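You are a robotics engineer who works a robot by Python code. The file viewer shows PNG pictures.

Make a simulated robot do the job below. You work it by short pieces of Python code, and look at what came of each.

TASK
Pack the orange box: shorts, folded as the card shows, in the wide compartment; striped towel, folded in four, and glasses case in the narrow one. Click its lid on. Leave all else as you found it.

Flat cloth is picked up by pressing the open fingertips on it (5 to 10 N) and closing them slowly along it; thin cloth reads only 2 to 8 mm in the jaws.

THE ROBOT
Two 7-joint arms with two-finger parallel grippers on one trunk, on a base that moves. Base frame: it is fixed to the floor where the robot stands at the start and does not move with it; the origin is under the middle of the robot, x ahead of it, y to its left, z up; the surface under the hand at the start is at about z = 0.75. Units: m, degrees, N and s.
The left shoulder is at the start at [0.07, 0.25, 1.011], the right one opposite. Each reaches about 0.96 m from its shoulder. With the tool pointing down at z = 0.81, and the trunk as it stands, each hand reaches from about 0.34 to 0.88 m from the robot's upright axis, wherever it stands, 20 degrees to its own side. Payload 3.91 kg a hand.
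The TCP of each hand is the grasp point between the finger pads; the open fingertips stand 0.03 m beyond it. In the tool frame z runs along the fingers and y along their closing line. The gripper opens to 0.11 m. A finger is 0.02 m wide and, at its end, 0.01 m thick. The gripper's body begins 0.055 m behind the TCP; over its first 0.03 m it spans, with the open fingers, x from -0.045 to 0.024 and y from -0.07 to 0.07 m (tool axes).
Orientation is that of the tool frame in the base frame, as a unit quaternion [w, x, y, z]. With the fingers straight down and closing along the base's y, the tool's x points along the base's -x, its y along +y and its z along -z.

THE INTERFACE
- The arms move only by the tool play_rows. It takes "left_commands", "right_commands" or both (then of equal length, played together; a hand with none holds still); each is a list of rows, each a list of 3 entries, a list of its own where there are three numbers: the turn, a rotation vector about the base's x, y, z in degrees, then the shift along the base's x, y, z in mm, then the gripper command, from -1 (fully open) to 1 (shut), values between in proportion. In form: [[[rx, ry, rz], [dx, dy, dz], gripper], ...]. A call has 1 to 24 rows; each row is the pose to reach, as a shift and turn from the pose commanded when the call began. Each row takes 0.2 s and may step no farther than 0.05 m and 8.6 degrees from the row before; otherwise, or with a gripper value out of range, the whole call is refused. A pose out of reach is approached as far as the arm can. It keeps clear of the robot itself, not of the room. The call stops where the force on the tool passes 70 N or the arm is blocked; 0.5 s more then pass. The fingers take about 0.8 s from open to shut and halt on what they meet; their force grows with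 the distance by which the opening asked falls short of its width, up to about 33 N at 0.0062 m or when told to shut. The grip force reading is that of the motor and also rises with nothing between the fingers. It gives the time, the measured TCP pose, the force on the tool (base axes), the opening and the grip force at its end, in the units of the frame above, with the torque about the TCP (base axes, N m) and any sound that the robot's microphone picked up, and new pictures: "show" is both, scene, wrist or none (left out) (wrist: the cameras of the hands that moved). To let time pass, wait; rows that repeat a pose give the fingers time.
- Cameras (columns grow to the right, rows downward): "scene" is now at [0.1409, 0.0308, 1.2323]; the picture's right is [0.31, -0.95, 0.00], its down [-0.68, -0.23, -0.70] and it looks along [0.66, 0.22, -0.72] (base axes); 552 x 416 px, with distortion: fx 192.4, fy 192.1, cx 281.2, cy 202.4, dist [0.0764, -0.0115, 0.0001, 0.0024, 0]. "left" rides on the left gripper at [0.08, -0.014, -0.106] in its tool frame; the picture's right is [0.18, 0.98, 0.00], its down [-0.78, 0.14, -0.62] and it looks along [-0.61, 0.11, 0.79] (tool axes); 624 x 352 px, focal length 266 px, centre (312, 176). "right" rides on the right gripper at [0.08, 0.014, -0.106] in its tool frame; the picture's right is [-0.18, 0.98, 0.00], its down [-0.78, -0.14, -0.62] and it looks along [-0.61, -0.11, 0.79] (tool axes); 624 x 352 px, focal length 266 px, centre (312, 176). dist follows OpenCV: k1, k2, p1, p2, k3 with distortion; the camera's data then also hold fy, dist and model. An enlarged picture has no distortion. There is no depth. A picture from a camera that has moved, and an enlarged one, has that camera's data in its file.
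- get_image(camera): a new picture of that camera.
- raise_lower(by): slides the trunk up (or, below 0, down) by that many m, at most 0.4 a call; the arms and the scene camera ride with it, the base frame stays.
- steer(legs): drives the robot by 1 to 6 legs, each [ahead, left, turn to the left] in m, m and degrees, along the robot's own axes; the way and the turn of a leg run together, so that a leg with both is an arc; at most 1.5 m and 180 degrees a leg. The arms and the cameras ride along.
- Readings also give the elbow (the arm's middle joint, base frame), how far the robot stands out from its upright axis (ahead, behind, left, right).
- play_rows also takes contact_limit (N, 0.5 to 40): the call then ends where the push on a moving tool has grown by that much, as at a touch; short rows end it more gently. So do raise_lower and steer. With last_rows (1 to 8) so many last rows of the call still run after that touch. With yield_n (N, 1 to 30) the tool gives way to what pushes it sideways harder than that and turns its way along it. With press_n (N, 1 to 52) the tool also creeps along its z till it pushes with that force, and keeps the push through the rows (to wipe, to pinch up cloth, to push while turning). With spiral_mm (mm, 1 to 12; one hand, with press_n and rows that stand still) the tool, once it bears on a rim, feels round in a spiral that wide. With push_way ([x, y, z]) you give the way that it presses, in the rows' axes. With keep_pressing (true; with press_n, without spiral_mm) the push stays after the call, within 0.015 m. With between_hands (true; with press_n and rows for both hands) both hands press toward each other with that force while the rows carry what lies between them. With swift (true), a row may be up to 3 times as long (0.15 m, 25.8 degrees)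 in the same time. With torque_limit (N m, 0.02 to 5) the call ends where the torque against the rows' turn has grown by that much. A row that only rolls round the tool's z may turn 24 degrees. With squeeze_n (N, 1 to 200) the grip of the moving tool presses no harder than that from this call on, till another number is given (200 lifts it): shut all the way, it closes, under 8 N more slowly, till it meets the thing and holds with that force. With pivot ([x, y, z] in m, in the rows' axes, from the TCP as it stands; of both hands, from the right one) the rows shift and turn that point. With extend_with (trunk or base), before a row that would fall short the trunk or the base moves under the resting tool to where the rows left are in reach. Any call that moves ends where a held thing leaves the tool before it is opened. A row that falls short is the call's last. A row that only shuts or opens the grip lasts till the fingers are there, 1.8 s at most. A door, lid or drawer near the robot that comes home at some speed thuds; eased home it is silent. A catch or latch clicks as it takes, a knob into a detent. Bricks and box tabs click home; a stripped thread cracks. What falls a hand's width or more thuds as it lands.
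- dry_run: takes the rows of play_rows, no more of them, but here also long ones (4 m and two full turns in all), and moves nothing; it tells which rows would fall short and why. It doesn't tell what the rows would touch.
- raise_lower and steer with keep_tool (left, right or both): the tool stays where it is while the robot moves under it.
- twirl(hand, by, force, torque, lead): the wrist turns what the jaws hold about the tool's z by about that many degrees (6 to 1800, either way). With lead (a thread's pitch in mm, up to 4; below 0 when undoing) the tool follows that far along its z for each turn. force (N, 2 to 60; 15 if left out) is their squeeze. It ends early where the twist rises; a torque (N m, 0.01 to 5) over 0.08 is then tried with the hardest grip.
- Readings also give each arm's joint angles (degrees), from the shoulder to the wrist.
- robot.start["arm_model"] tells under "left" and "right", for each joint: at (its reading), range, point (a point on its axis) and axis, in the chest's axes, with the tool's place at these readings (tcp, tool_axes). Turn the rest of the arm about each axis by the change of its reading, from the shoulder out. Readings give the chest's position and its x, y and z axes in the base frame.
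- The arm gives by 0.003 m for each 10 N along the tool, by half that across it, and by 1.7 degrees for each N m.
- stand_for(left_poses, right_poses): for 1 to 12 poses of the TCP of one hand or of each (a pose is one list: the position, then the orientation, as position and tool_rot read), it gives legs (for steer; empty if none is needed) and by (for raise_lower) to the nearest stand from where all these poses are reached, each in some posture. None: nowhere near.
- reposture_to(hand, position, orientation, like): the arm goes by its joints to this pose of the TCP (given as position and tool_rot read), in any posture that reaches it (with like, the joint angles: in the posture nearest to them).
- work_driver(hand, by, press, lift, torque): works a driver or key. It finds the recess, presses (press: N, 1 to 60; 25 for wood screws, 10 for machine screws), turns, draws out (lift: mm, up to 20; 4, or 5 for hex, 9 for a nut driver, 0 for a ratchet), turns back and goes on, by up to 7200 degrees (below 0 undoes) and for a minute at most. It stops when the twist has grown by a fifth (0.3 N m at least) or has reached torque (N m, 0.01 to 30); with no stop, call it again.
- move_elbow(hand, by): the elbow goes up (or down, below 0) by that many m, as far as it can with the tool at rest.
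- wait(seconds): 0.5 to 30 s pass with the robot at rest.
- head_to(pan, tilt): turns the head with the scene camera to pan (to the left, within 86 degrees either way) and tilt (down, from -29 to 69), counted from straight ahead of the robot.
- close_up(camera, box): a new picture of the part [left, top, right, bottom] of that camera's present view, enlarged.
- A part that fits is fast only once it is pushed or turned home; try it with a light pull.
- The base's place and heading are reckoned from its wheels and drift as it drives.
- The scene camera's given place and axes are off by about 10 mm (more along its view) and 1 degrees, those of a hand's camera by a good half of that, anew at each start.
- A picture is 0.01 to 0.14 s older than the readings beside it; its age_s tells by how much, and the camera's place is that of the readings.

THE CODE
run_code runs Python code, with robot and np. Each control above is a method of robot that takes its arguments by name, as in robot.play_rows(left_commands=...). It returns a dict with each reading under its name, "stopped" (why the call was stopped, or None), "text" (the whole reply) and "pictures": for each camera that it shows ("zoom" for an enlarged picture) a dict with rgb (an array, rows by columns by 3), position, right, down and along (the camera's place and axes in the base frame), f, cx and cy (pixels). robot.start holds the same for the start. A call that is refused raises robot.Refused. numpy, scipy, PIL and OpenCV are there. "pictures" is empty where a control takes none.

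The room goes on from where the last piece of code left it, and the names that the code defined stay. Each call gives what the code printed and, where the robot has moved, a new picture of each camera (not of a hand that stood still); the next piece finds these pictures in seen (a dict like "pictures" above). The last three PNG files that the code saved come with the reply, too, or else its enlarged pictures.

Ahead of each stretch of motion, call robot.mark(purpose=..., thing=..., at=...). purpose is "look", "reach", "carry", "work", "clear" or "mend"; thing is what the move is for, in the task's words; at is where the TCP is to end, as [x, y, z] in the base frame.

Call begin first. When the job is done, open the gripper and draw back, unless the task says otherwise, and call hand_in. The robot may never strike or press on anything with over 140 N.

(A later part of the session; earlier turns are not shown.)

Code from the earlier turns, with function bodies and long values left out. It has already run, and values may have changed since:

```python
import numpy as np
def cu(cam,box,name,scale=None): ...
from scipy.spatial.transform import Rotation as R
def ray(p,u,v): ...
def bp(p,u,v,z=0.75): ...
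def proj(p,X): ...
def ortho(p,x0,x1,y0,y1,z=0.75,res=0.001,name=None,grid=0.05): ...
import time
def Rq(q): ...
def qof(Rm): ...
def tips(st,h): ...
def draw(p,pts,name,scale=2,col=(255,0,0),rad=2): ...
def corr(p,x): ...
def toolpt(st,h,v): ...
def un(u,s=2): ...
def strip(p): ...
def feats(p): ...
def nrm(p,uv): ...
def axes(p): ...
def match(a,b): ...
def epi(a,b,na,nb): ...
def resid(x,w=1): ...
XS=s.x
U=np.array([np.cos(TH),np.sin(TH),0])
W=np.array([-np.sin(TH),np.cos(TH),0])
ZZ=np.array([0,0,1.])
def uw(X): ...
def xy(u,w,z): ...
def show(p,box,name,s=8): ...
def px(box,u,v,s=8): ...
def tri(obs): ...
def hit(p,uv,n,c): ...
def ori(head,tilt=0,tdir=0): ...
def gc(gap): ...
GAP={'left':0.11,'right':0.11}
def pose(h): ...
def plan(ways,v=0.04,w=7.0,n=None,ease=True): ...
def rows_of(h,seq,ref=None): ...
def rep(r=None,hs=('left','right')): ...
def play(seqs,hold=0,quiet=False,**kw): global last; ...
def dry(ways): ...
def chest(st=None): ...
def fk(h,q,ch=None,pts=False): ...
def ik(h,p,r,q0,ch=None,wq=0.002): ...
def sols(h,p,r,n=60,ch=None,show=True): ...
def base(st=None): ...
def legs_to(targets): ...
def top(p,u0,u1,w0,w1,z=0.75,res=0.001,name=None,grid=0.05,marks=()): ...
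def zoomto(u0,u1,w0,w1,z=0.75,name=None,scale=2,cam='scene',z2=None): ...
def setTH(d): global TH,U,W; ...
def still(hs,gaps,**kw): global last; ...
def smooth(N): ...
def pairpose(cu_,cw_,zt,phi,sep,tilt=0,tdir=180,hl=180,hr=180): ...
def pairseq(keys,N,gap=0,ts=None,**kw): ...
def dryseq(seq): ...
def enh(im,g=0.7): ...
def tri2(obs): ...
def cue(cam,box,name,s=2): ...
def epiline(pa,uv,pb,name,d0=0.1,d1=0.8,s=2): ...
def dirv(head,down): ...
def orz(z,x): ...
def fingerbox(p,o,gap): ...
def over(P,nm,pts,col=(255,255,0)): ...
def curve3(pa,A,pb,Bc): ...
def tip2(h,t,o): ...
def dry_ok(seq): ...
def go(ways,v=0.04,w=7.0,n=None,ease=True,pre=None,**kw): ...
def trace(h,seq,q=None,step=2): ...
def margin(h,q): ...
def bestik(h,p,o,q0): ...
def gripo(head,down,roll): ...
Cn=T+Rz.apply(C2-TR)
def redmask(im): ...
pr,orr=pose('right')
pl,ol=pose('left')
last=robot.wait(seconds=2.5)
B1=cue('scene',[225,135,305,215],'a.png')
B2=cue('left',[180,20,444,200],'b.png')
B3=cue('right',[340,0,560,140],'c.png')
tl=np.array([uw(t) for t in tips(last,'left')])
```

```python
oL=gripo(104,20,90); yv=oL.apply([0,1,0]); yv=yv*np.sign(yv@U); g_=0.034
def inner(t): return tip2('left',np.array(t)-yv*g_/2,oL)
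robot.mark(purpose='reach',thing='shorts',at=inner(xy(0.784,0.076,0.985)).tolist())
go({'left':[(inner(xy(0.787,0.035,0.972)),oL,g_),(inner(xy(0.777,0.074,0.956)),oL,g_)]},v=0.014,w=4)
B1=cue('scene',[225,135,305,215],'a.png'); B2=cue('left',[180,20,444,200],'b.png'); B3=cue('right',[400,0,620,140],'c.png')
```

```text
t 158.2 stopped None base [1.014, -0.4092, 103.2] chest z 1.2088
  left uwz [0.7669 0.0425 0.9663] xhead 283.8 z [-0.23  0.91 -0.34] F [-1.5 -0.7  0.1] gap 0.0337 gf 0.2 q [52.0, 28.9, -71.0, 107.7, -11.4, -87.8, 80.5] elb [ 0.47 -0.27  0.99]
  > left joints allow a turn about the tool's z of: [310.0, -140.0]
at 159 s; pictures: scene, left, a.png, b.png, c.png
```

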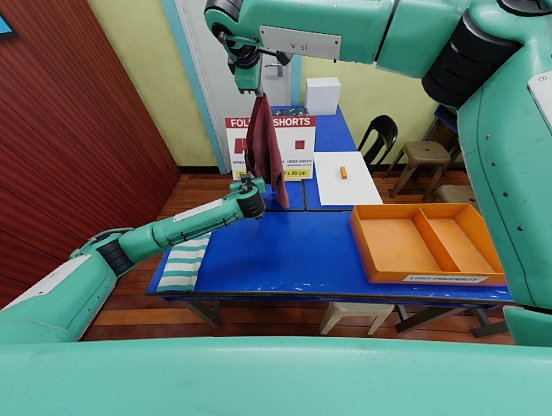

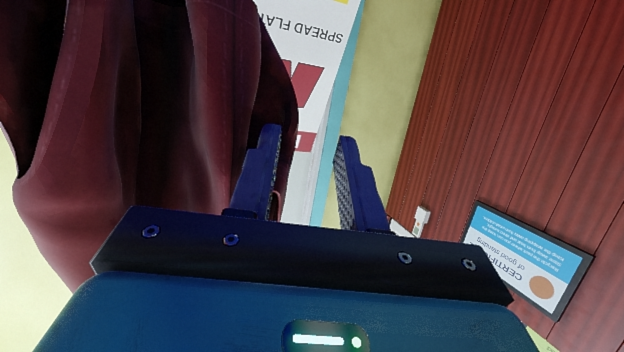

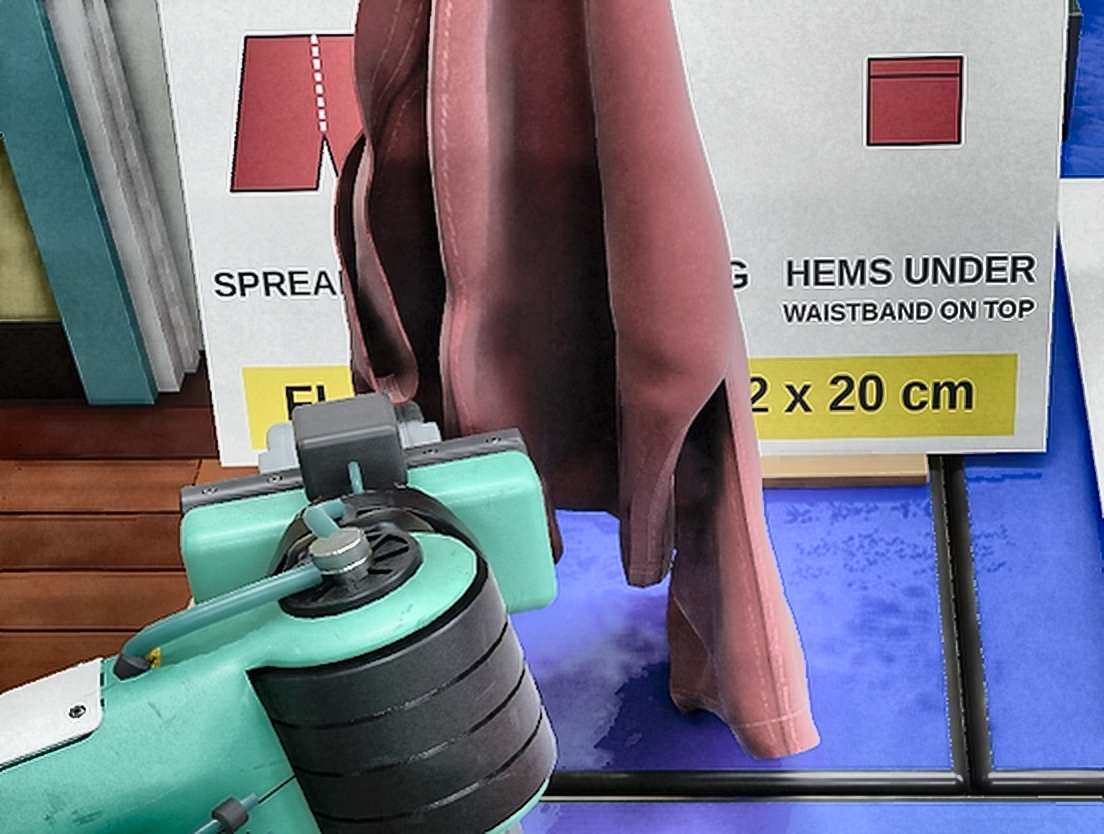

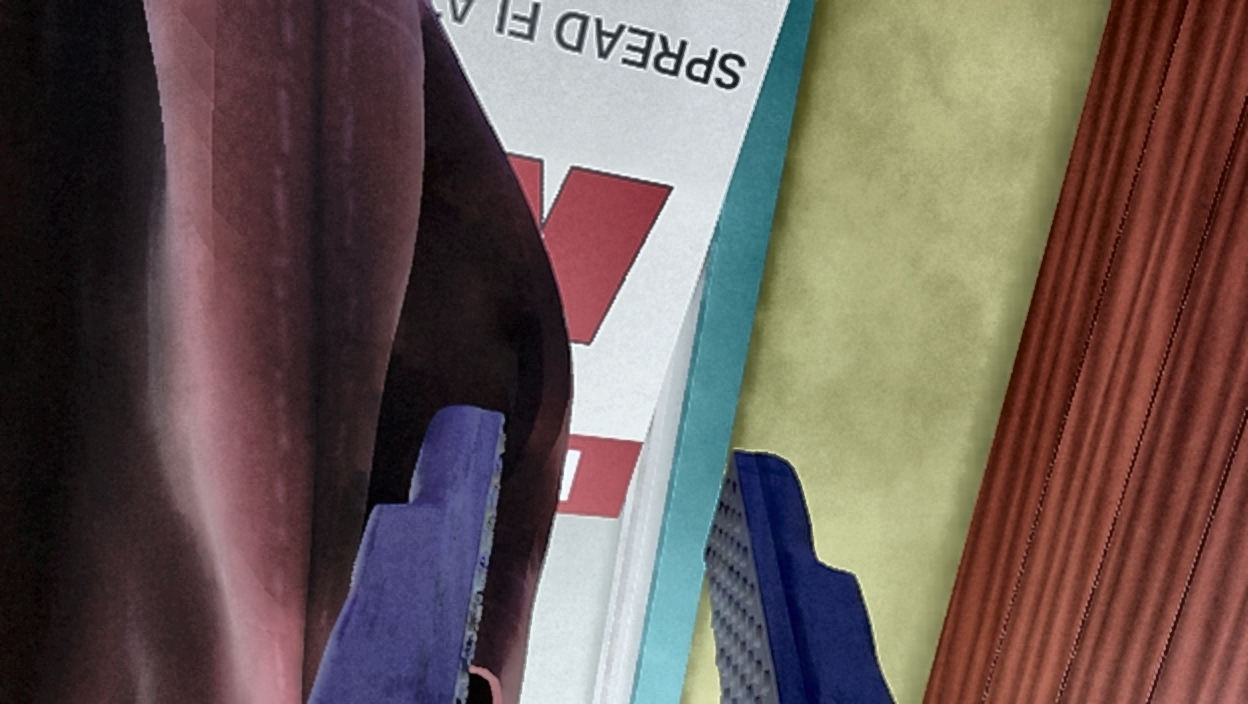

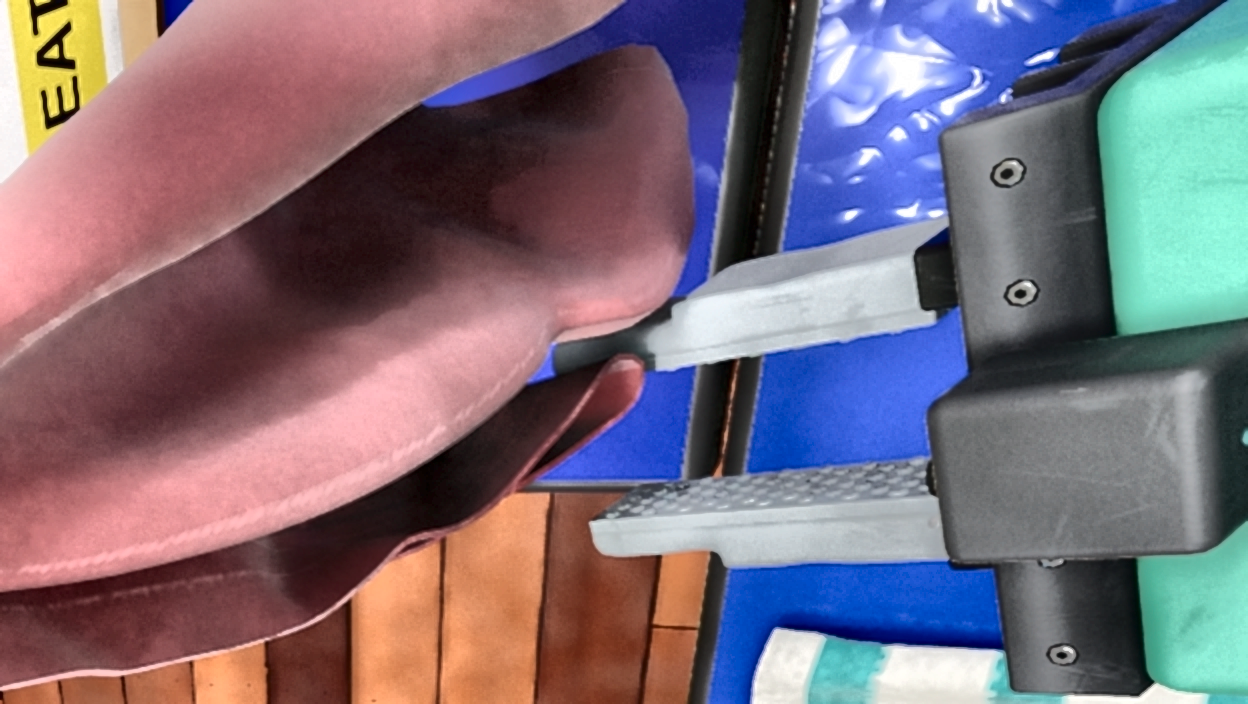

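```python
p,o=pose('left')
go({'left':[(p+yv*0.013+0.002*ZZ,o,g_),(p+yv*0.015+0.014*ZZ,o,g_)]},n=5)
B2=cue('left',[180,60,444,230],'b.png'); B3=cue('right',[400,0,620,140],'c.png')
```

```text
t 160.4 stopped None base [1.014, -0.4092, 103.2] chest z 1.2088
  left uwz [0.7822 0.046  0.9799] xhead 283.7 z [-0.23  0.91 -0.34] F [-1.3 -0.9 -0.2] gap 0.0337 gf 0.1 q [53.0, 26.6, -70.3, 107.0, -11.0, -89.3, 79.1] elb [ 0.48 -0.26  0.99]
  > left joints allow a turn about the tool's z of: [310.0, -140.0]
at 162 s; pictures: scene, left, b.png, c.png
```

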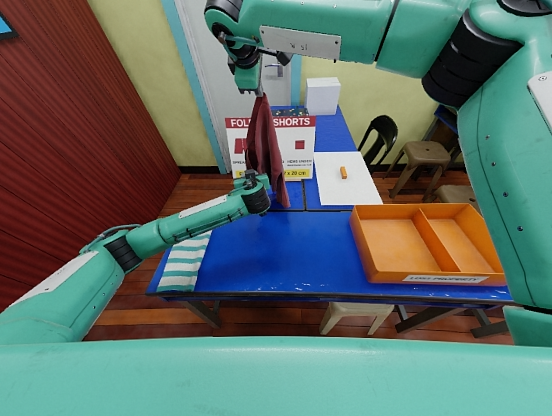

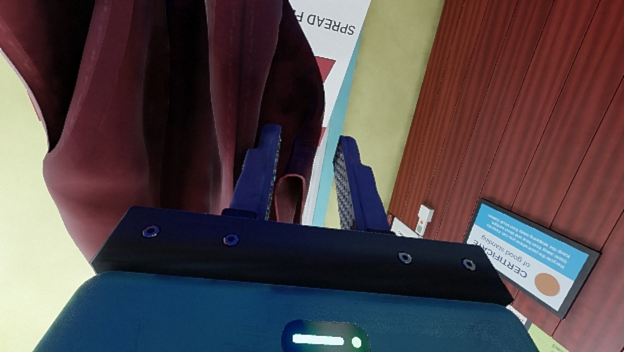

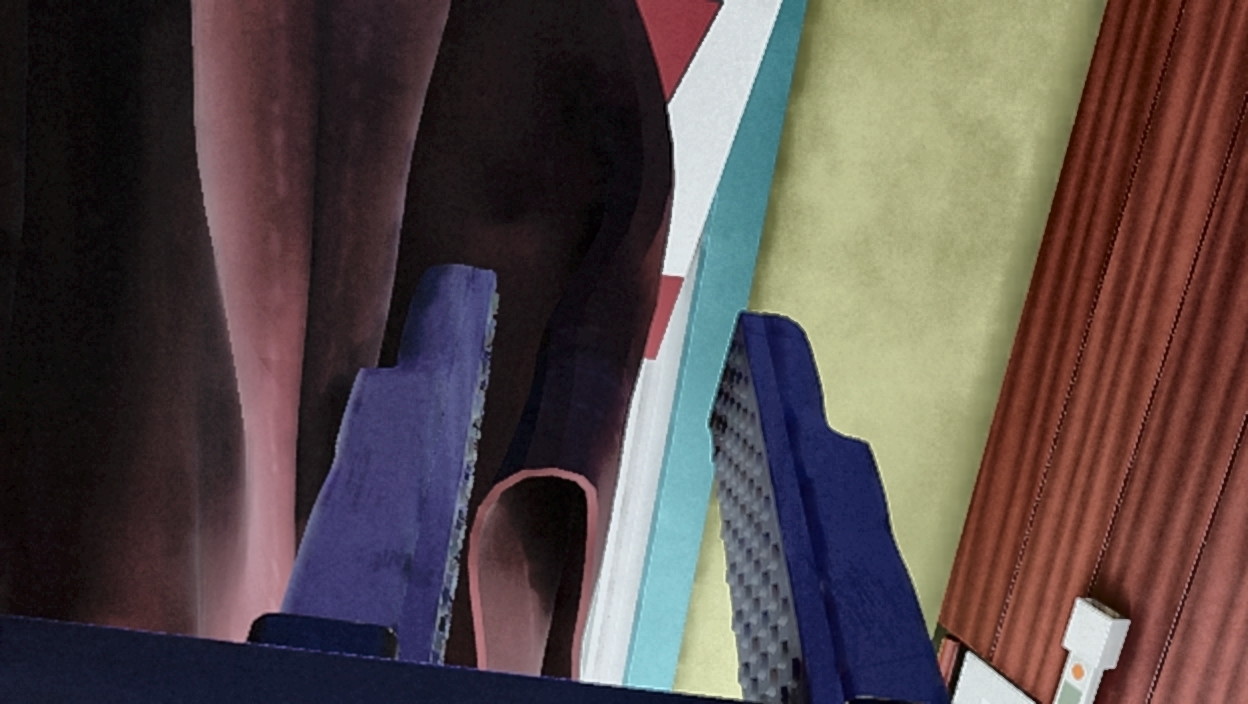

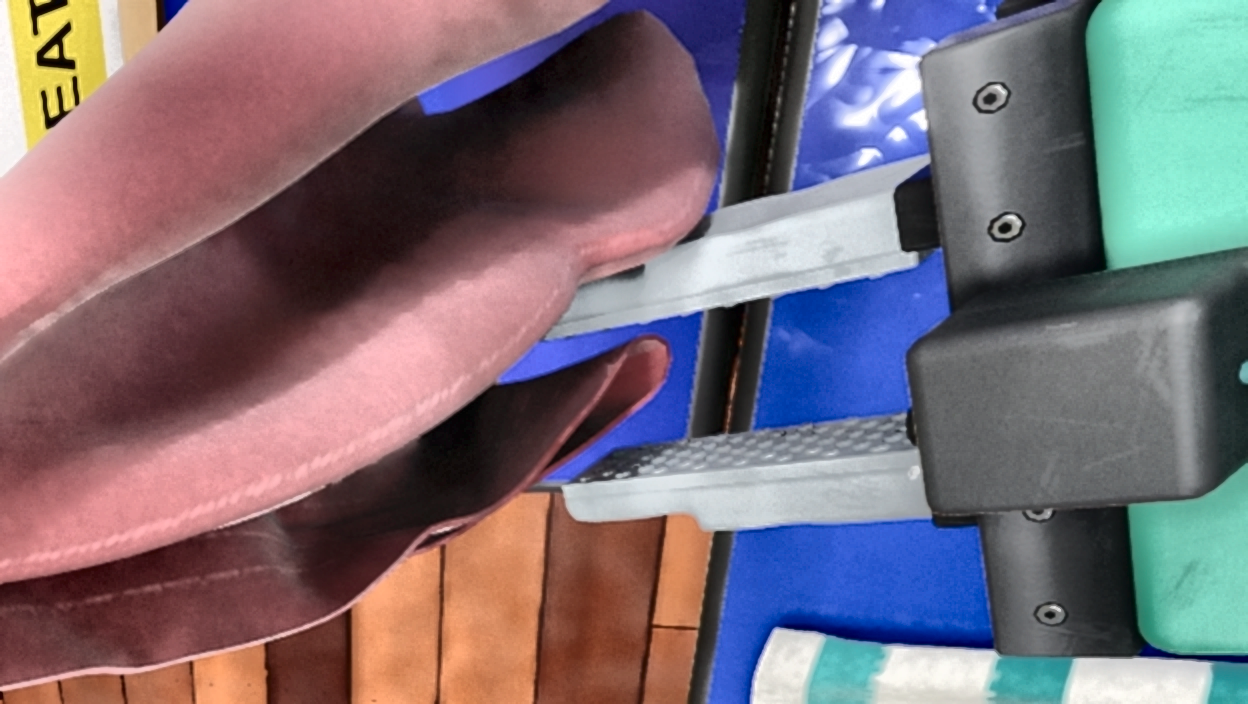

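```python
p,o=pose('left'); p2=p+0.016*ZZ-yv*0.002
play({'left':[(p+0.008*ZZ,o,g_),(p2,o,g_),(p2,o,0.015),(p2,o,0),(p2,o,0)]})
B2=cue('left',[180,60,444,230],'b.png'); B3=cue('right',[400,0,620,140],'c.png')
```

```text
t 164.1 stopped None base [1.014, -0.4092, 103.2] chest z 1.2088
  left uwz [0.7799 0.0454 0.996 ] xhead 283.8 z [-0.23  0.91 -0.35] F [-1.5 -1.  -0.3] gap 0.003 gf 32.6 q [54.5, 27.0, -69.9, 108.2, -9.1, -90.4, 78.3] elb [ 0.48 -0.26  1.  ]
  > left joints allow a turn about the tool's z of: [310.0, -140.0]
at 165 s; pictures: scene, left, b.png, c.png
```

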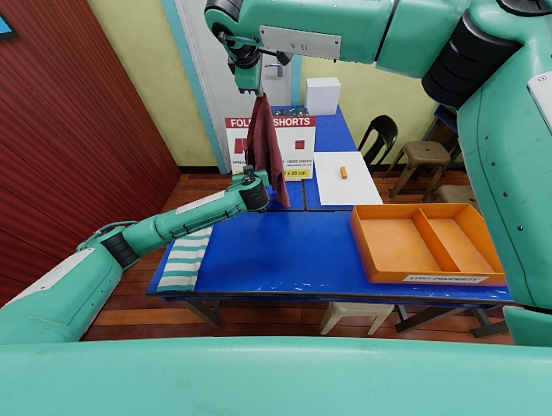

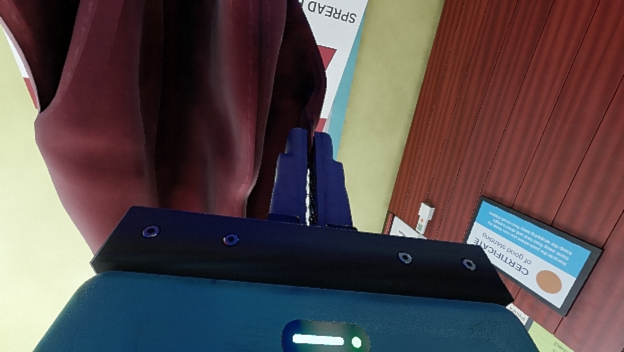

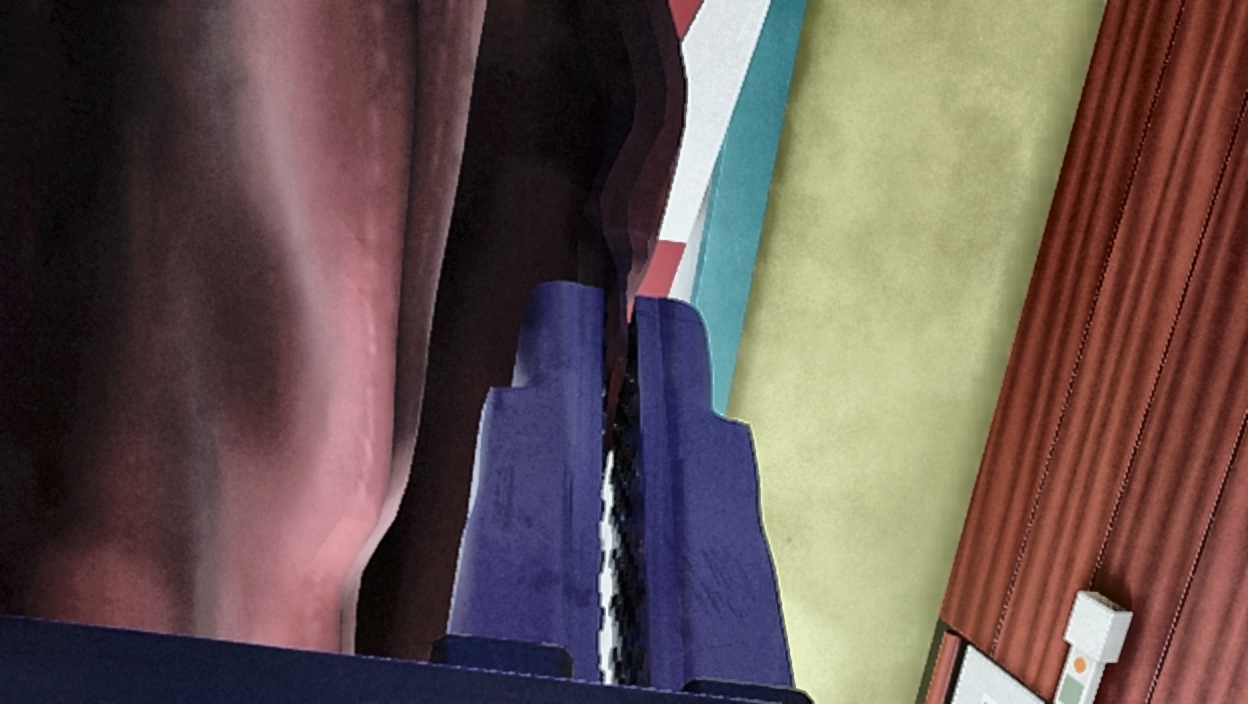

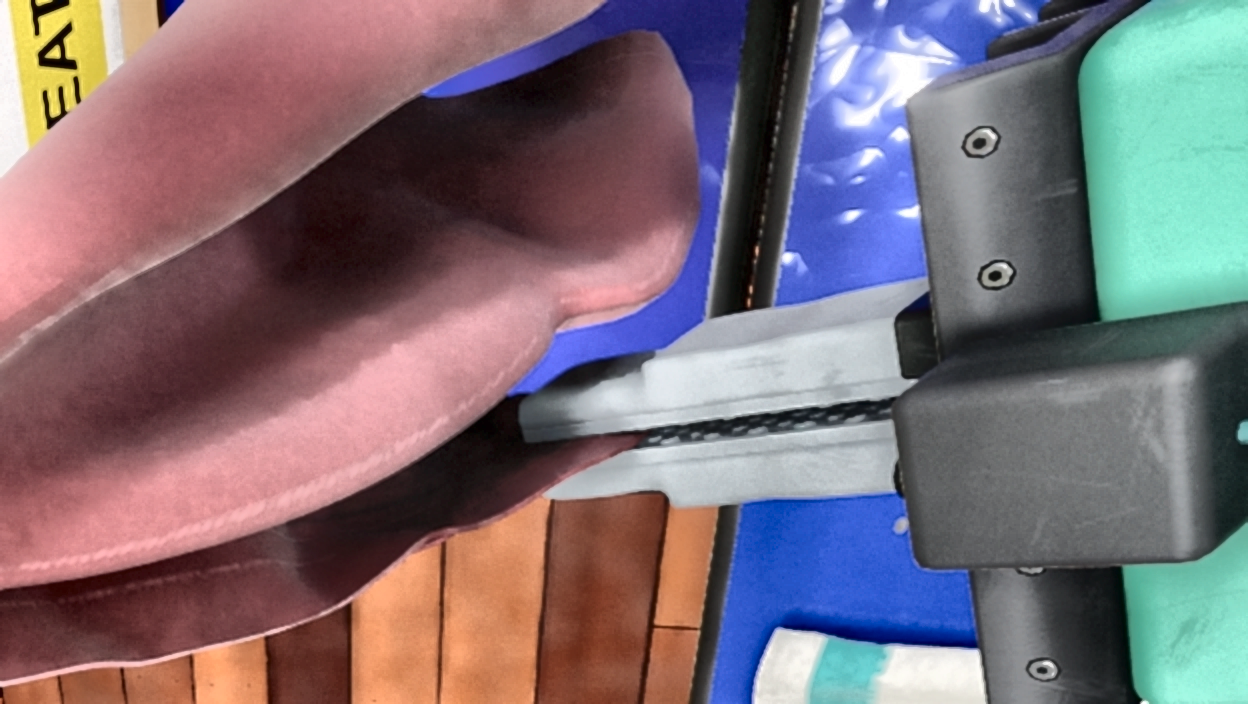

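```python
oL1=ori(235,45,70); oL2=ori(180,20,0); oR1=ori(40,30,130); oR2=ori(90,20,180)
ways={'left':[(tip2('left',xy(0.745,0.03,1.09),oL1),oL1,0),(tip2('left',xy(0.765,-0.02,1.17),oL2),oL2,0)],
      'right':[(tip2('right',xy(0.925,0.05,1.21),oR1),oR1,0),(tip2('right',xy(1.015,-0.02,1.17),oR2),oR2,0)]}
robot.mark(purpose='work',thing='shorts',at=ways['right'][-1][0].tolist())
go(ways,v=0.02,w=6)
B1=cue('scene',[220,100,350,240],'a.png')
```

```text
t 170.7 stopped None base [1.014, -0.4092, 103.2] chest z 1.2115
  left uwz [ 0.7551 -0.0196  1.1988] xhead 180.2 z [ 0.35  0.   -0.94] F [ 0.   0.5 -0.5] gap 0.003 gf 32.4 q [86.8, 35.2, -59.6, 92.6, 99.7, -101.0, -30.0] elb [ 0.43 -0.22  1.2 ]
  right uwz [ 1.0259 -0.0202  1.199 ] xhead 89.9 z [-0.34 -0.   -0.94] F [-0.6 -0.2 -0.4] gap 0.0015 gf 33.2 q [100.4, 38.2, -79.7, 92.9, -70.0, 89.0, 58.7] elb [ 1.38 -0.23  1.27]
  > left joints allow a turn about the tool's z of: [140.0, -200.0]
  > right joints allow a turn about the tool's z of: [120.0, -230.0]
at 172 s; pictures: scene, right, left, a.png
```

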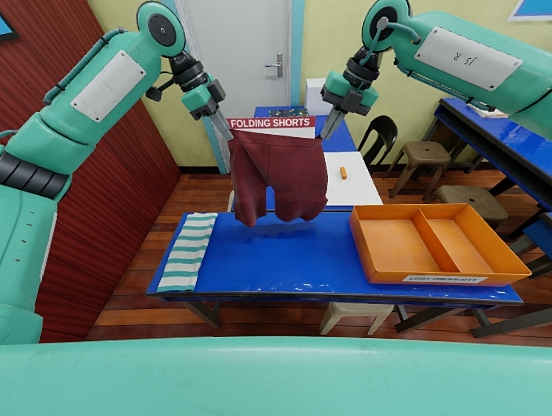

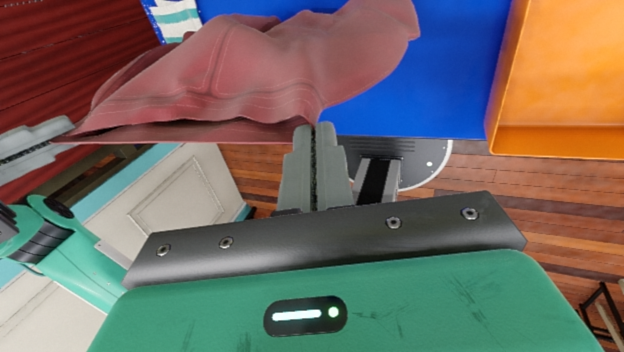

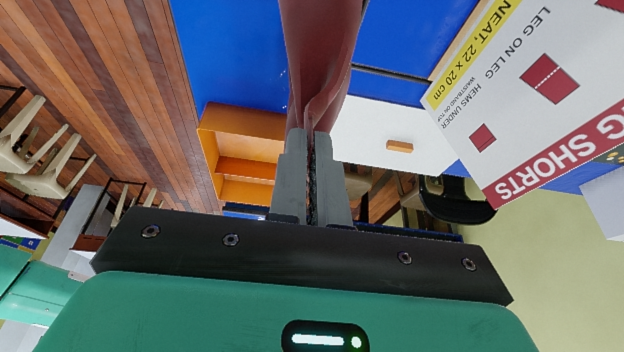

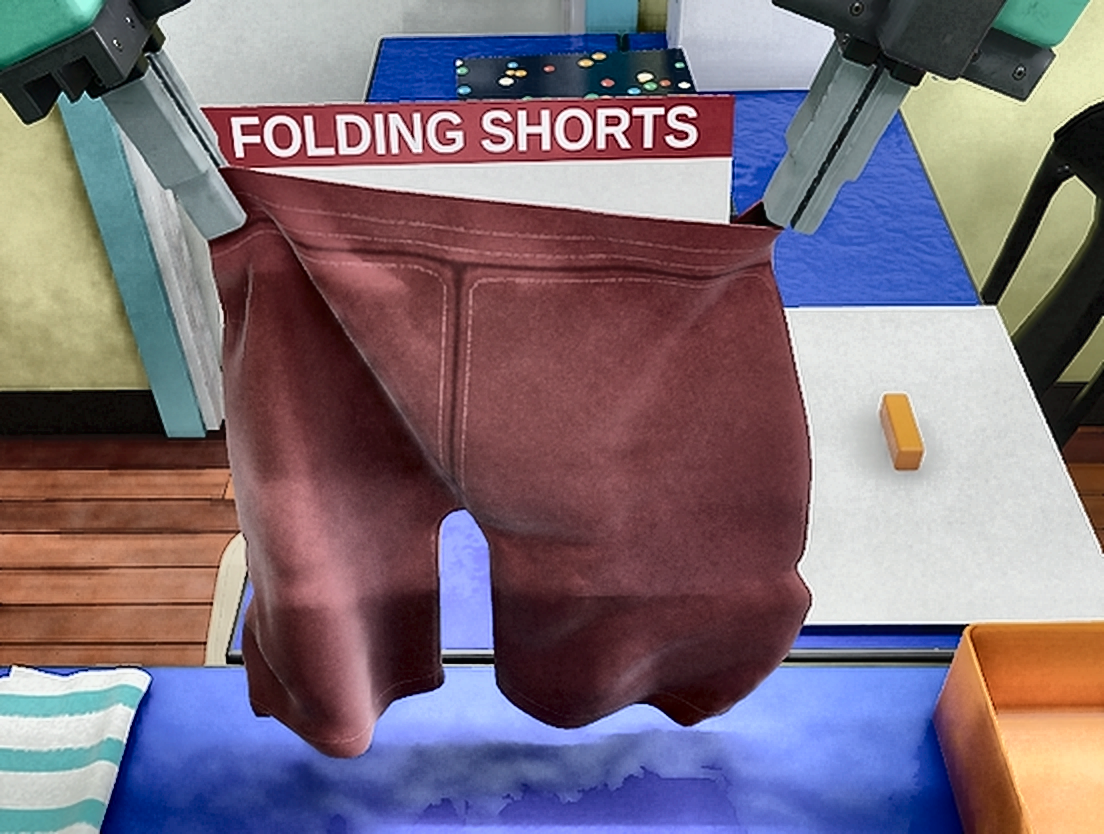

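```python
S8=robot.get_image(camera='scene')['pictures']['scene']; c8=corr(S8,XS)
top(c8,0.4,1.7,-0.4,0.6,res=0.0011,name='a.png',grid=0.05)
for nm,pt in (('waist L',(232,168)),('waist R',(778,228)),('waist mid',(465,198)),('crotch',(462,510)),('hem in L',(442,685)),('hem in R',(497,690)),('hem out L',(255,712)),('hem out R',(690,724))):
    print(nm,uw(hit(B1,un(pt),W,-0.02)))
```

```text
waist L [ 0.7732 -0.02    1.1955]
waist R [ 1.0119 -0.02    1.1629]
waist mid [ 0.8729 -0.02    1.1798]
crotch [ 0.8588 -0.02    0.9928]
hem in L [ 0.8348 -0.02    0.8353]
hem in R [ 0.8709 -0.02    0.8296]
hem out L [ 0.7049 -0.02    0.8069]
hem out R [ 1.0015 -0.02    0.7906]
at 172 s; pictures: a.png
```

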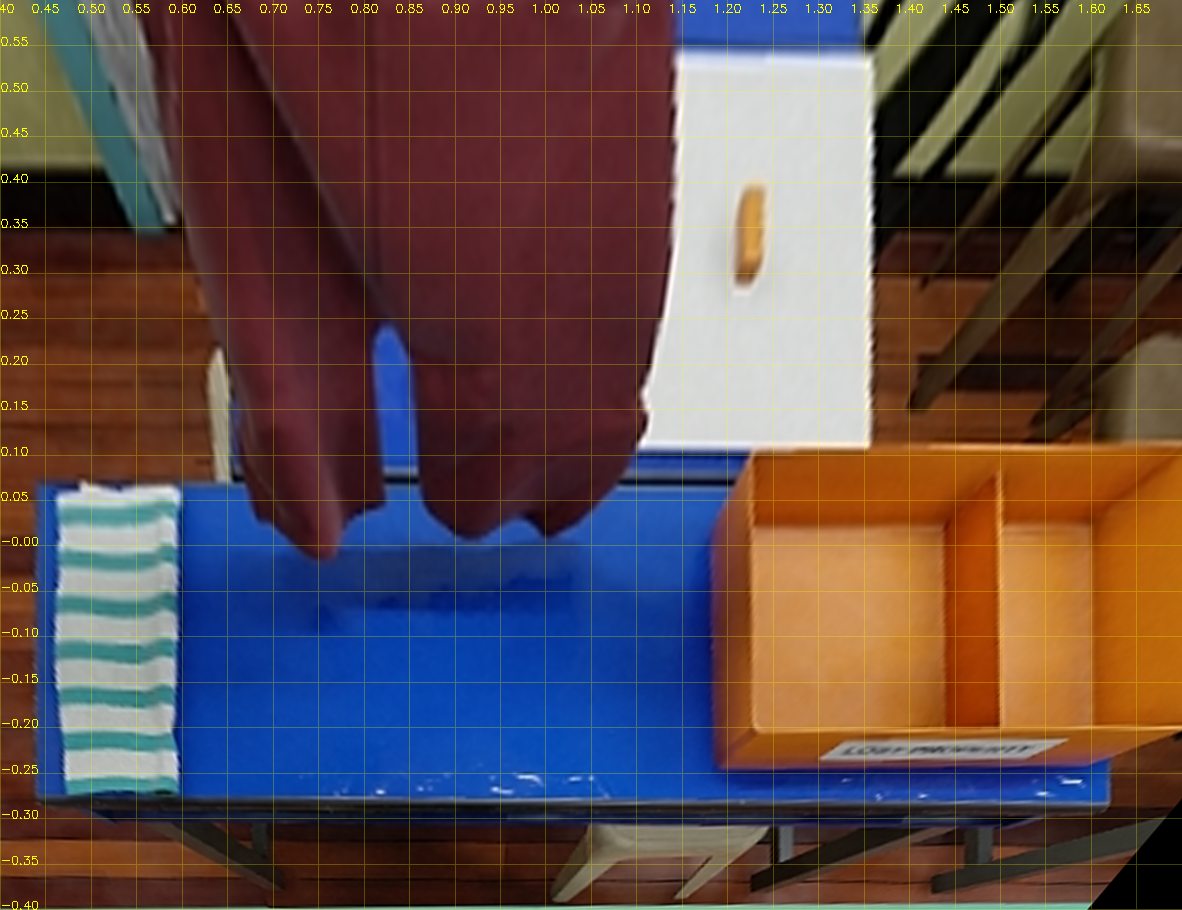

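```python
def lean2(head,inward,idir,back):
    return R.from_rotvec(np.cross(-ZZ,-W)*np.radians(back))*ori(head,inward,idir)
def both(w_,z_,back,il=0,ir=10,dz=-0.02,dw=0,ul=0.768,ur=1.022,br=None):
    ol=lean2(180,il,0,back); orr=lean2(90,ir,180,back if br is None else br)
    return (tip2('left',xy(ul,w_+dw,z_+dz),ol),ol,0),(tip2('right',xy(ur,w_,z_),orr),orr,0)
def ways2(L): return {'left':[x[0] for x in L],'right':[x[1] for x in L]}
wa=ways2([both(-0.2,1.17,12,5,12),both(-0.335,1.15,22)])
wb=ways2([both(-0.335,1.15,22),both(-0.32,0.99,25),both(-0.20,0.85,30,dz=-0.012,dw=-0.015),both(-0.05,0.79,35,dz=-0.003,dw=-0.023,br=30),both(0.062,0.772,40,dz=-0.002,dw=-0.025,br=30)])
sq=plan({h:wa[h]+wb[h][1:] for h in wa},v=0.04); print(dry_ok(sq)); trace('left',sq['left'],step=4); trace('right',sq['right'],step=4)
```

```text
DRY: left hand would fall short: row 23, 24 (row 23: joint 4 at its end (1 is at the shoulder); short by 0.007 m and 0.0 degrees; the last pose is in reach with the trunk moved by -0.1 m; with extend_with the robot looks for a place from which the rows are in reach)
False
    0 [  87.   36.  -60.   95.  101. -102.  -28.] 0.0 [ 0.43 -0.22  1.2 ]
    4 [  89.   38.  -63.  115.  114. -110.   -5.] 0.0 [ 0.42 -0.23  1.21]
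    8 [  88.   38.  -66.  133.  128. -104.   13.] 0.0 [ 0.42 -0.23  1.21]
    12 [ 71.  41. -78. 131. 104. -99.   2.] 0.0 [ 0.4  -0.26  1.11]
    16 [ 64.  37. -84. 110.  95. -96. -17.] 0.0 [ 0.42 -0.26  1.07]
    20 [  65.   26.  -85.   78.   96. -100.  -38.] 0.0 [ 0.49 -0.22  1.06]
    24 [  69.   -6.  -89.    7.   93. -108.  -77.] 0.006 [ 0.71 -0.19  1.07]
    25 [  70.   -6.  -89.    6.   93. -107.  -78.] 0.017 [ 0.71 -0.19  1.08]
    0 [101.  39. -80.  95. -69.  90.  61.] 0.0 [ 1.38 -0.23  1.27]
    4 [104.  44. -80. 116. -57.  94.  79.] 0.0 [ 1.41 -0.26  1.29]
    8 [104.  46. -79. 133. -46.  88.  93.] 0.0 [ 1.43 -0.27  1.29]
    12 [ 88.  47. -93. 134. -69.  79.  86.] 0.0 [ 1.43 -0.27  1.2 ]
    16 [ 78.  41. -99. 111. -74.  78.  68.] 0.0 [ 1.4  -0.25  1.14]
    20 [ 74.  29. -98.  79. -71.  83.  49.] 0.0 [ 1.33 -0.21  1.11]
    24 [ 72.   6. -97.  26. -70.  95.  21.] 0.0 [ 1.17 -0.17  1.09]
    25 [ 71.  -2. -98.   9. -70.  98.  13.] 0.001 [ 1.11 -0.18  1.08]
at 172 s; pictures: scene
```

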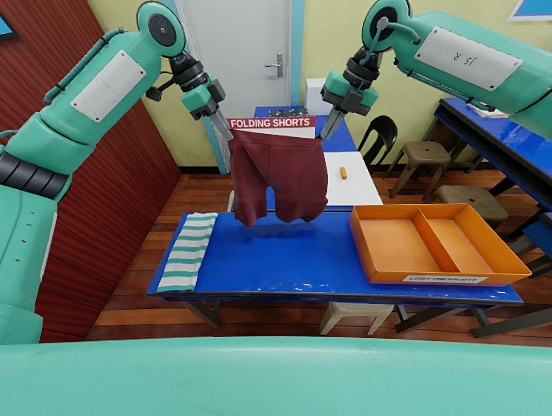

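```python
wb=ways2([both(-0.32,0.99,22),both(-0.20,0.85,25,dz=-0.012,dw=-0.015),both(-0.05,0.79,24,dz=-0.003,dw=-0.023),both(0.062,0.77,22,dz=-0.002,dw=-0.025,br=15)])
sq=plan({h:wa[h]+wb[h] for h in wa},v=0.04); print(dry_ok(sq))
robot.mark(purpose='work',thing='shorts',at=wb['right'][-1][0].tolist())
go(wa,v=0.022)
B1=cue('scene',[190,130,390,345],'a.png')
```

```text
True
t 176.6 stopped None base [1.014, -0.4092, 103.2] chest z 1.2088
  left uwz [ 0.7679 -0.3243  1.1582] xhead 179.8 z [ 0.   -0.37 -0.93] F [ 0.4  0.7 -0.8] gap 0.003 gf 33.6 q [98.3, 39.9, -74.5, 132.4, 130.9, -98.1, 8.2] elb [ 0.4  -0.25  1.26]
  right uwz [ 1.0272 -0.3236  1.1768] xhead 89.9 z [-0.17 -0.37 -0.91] F [-0.1 -0.1 -1. ] gap 0.0015 gf 32.7 q [104.6, 46.5, -78.1, 133.3, -45.5, 88.5, 93.5] elb [ 1.42 -0.28  1.29]
  > left joints allow a turn about the tool's z of: [190.0, -210.0]
  > right joints allow a turn about the tool's z of: [130.0, -280.0]
at 177 s; pictures: scene, right, left, a.png
```

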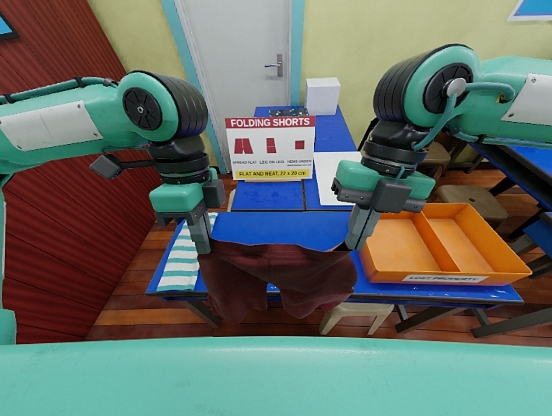

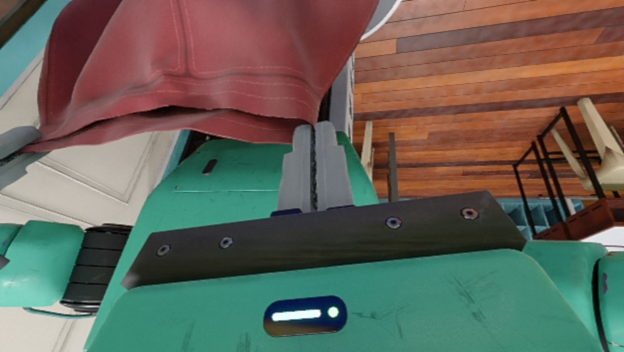

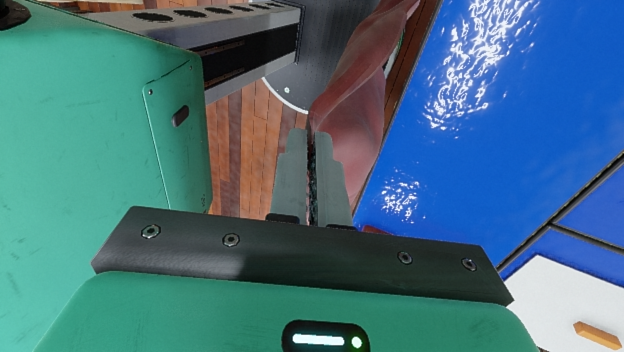

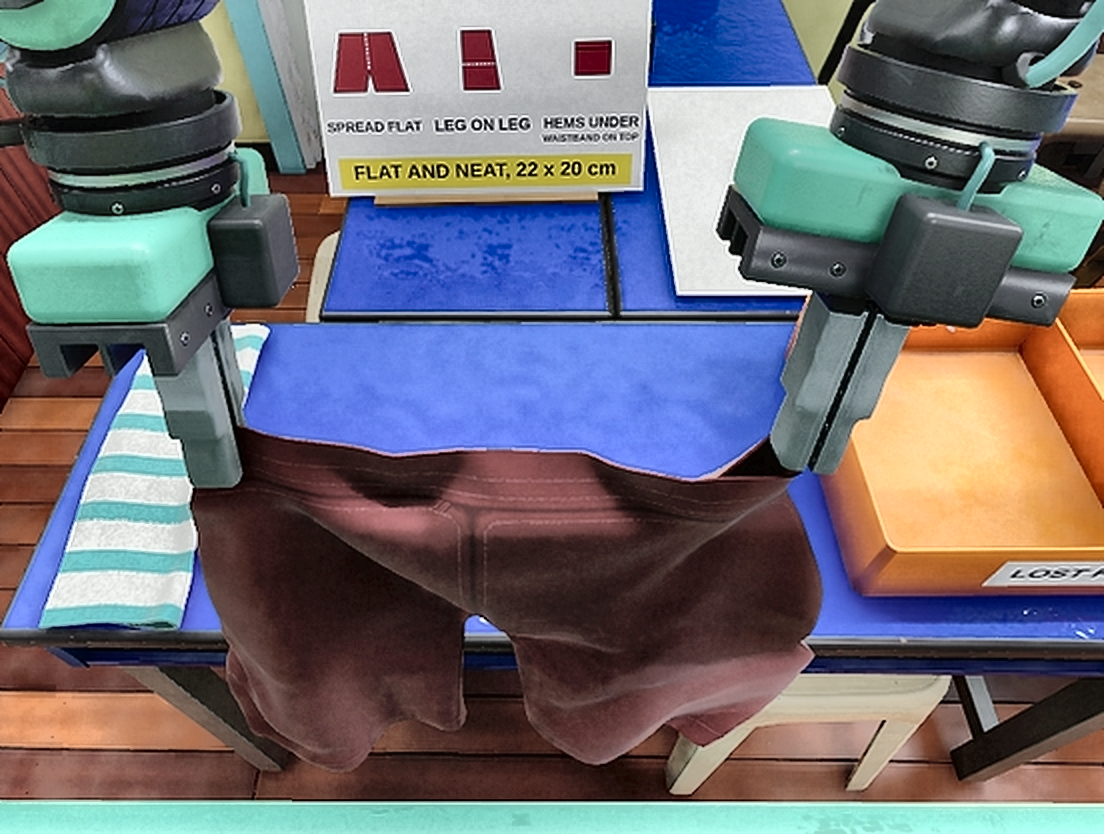

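```python
kw=dict(ul=0.763,ur=1.026)
wb=ways2([both(-0.32,0.99,22,**kw),both(-0.20,0.85,25,dz=-0.012,dw=-0.015,**kw),both(-0.05,0.79,24,dz=-0.003,dw=-0.023,**kw),both(0.062,0.77,22,dz=-0.002,dw=-0.025,br=15,**kw)])
go(wb,n=24)
B1=zoomto(0.58,1.2,-0.34,0.12,name='a.png',z2=0.8); top(B1,0.58,1.2,-0.36,0.14,z=0.755,res=0.0006,name='b.png')
```

```text
t 186.1 stopped None base [1.014, -0.4092, 103.2] chest z 1.2084
  left uwz [0.7624 0.0483 0.7955] xhead 180.1 z [-0.   -0.38 -0.92] F [ 2.5  0.  -0.2] gap 0.003 gf 32.9 q [72.5, 12.7, -94.0, 46.2, 95.1, -91.1, -56.8] elb [ 0.58 -0.18  1.09]
  right uwz [1.0307 0.0687 0.7987] xhead 90.0 z [-0.18 -0.25 -0.95] F [-1.8 -0.6  0.4] gap 0.0015 gf 32.9 q [74.1, 18.1, -96.3, 51.7, -78.2, 78.3, 32.6] elb [ 1.25 -0.19  1.1 ]
  > left joints allow a turn about the tool's z of: [110.0, -230.0]
  > right joints allow a turn about the tool's z of: [140.0, -200.0]
at 186 s; pictures: scene, right, left, a.png, b.png
```

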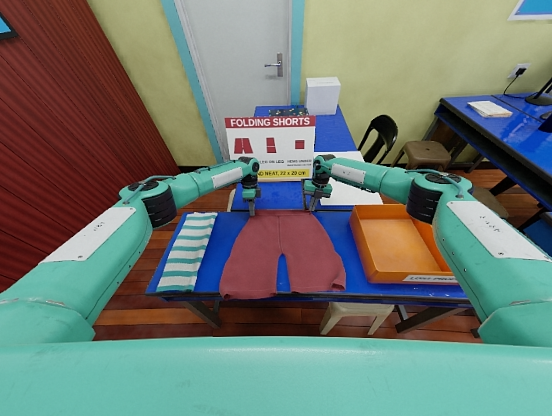

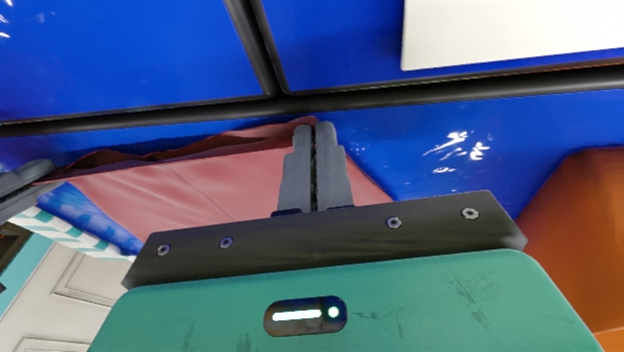

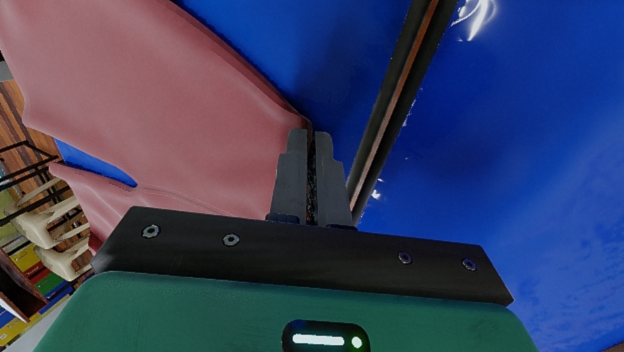

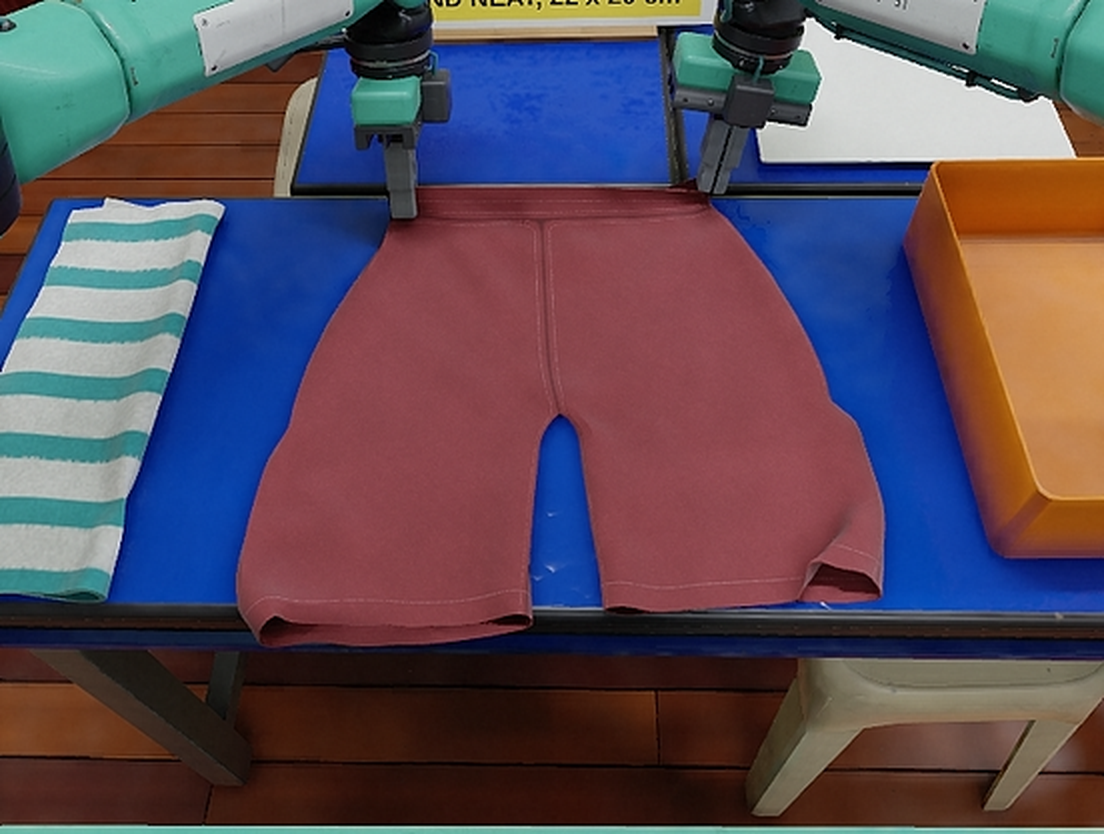

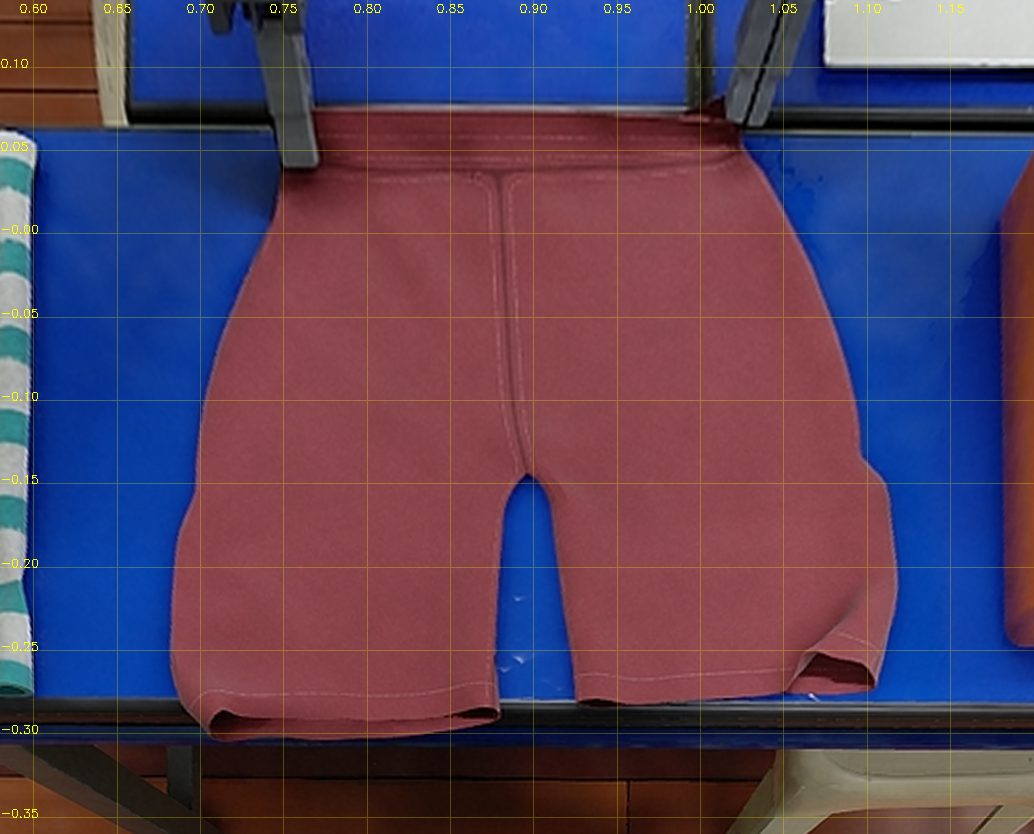

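```python
pl,ol=pose('left'); pr,orr=pose('right')
pl1=pl+0.003*U-0.003*ZZ; pr1=pr-0.002*U-0.005*ZZ
robot.mark(purpose='clear',thing='shorts',at=xy(0.90,-0.235,0.88).tolist())
GAP['left']=0.025; GAP['right']=0.018
O90=ori(90)
go({'left':[(pl1+0.02*W+0.03*ZZ,ol,0.03),(xy(0.81,0.06,0.88),ori(140,10,270),0.05),(xy(0.885,0.03,0.88),O90,0.05)],
    'right':[(pr1+0.025*W+0.025*ZZ,orr,0.02),(xy(1.03,-0.04,0.89),ori(90,5,270),0.05),(xy(0.90,-0.235,0.88),O90,0.085)]},v=0.03,
   pre={'left':[(pl1,ol,0),(pl1,ol,0.025)],'right':[(pr1,orr,0),(pr1,orr,0.018)]})
B1=zoomto(0.62,1.16,-0.32,0.10,name='a.png',z2=0.8); top(B1,0.62,1.16,-0.33,0.12,z=0.755,res=0.0005,name='b.png')
```

```text
t 190.6 stopped None base [1.014, -0.4092, 103.2] chest z 1.2086
  left uwz [0.8856 0.0293 0.88  ] xhead 89.9 z [ 0.  0. -1.] F [0.2 0.4 0.3] gap 0.05 gf 0.1 q [79.9, 12.9, -94.8, 72.7, 82.4, -79.9, -119.6] elb [ 0.58 -0.17  1.14]
  right uwz [ 0.9003 -0.235   0.88  ] xhead 90.0 z [ 0.01 -0.   -1.  ] F [ 0.4  0.  -0.2] gap 0.0836 gf 0.0 q [82.6, 18.4, -105.5, 119.0, -105.2, 78.4, 103.5] elb [ 1.25 -0.17  1.15]
  > left joints allow a turn about the tool's z of: [50.0, -330.0]
  > right joints allow a turn about the tool's z of: [70.0, -280.0]
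at 191 s; pictures: scene, right, left, a.png, b.png
```

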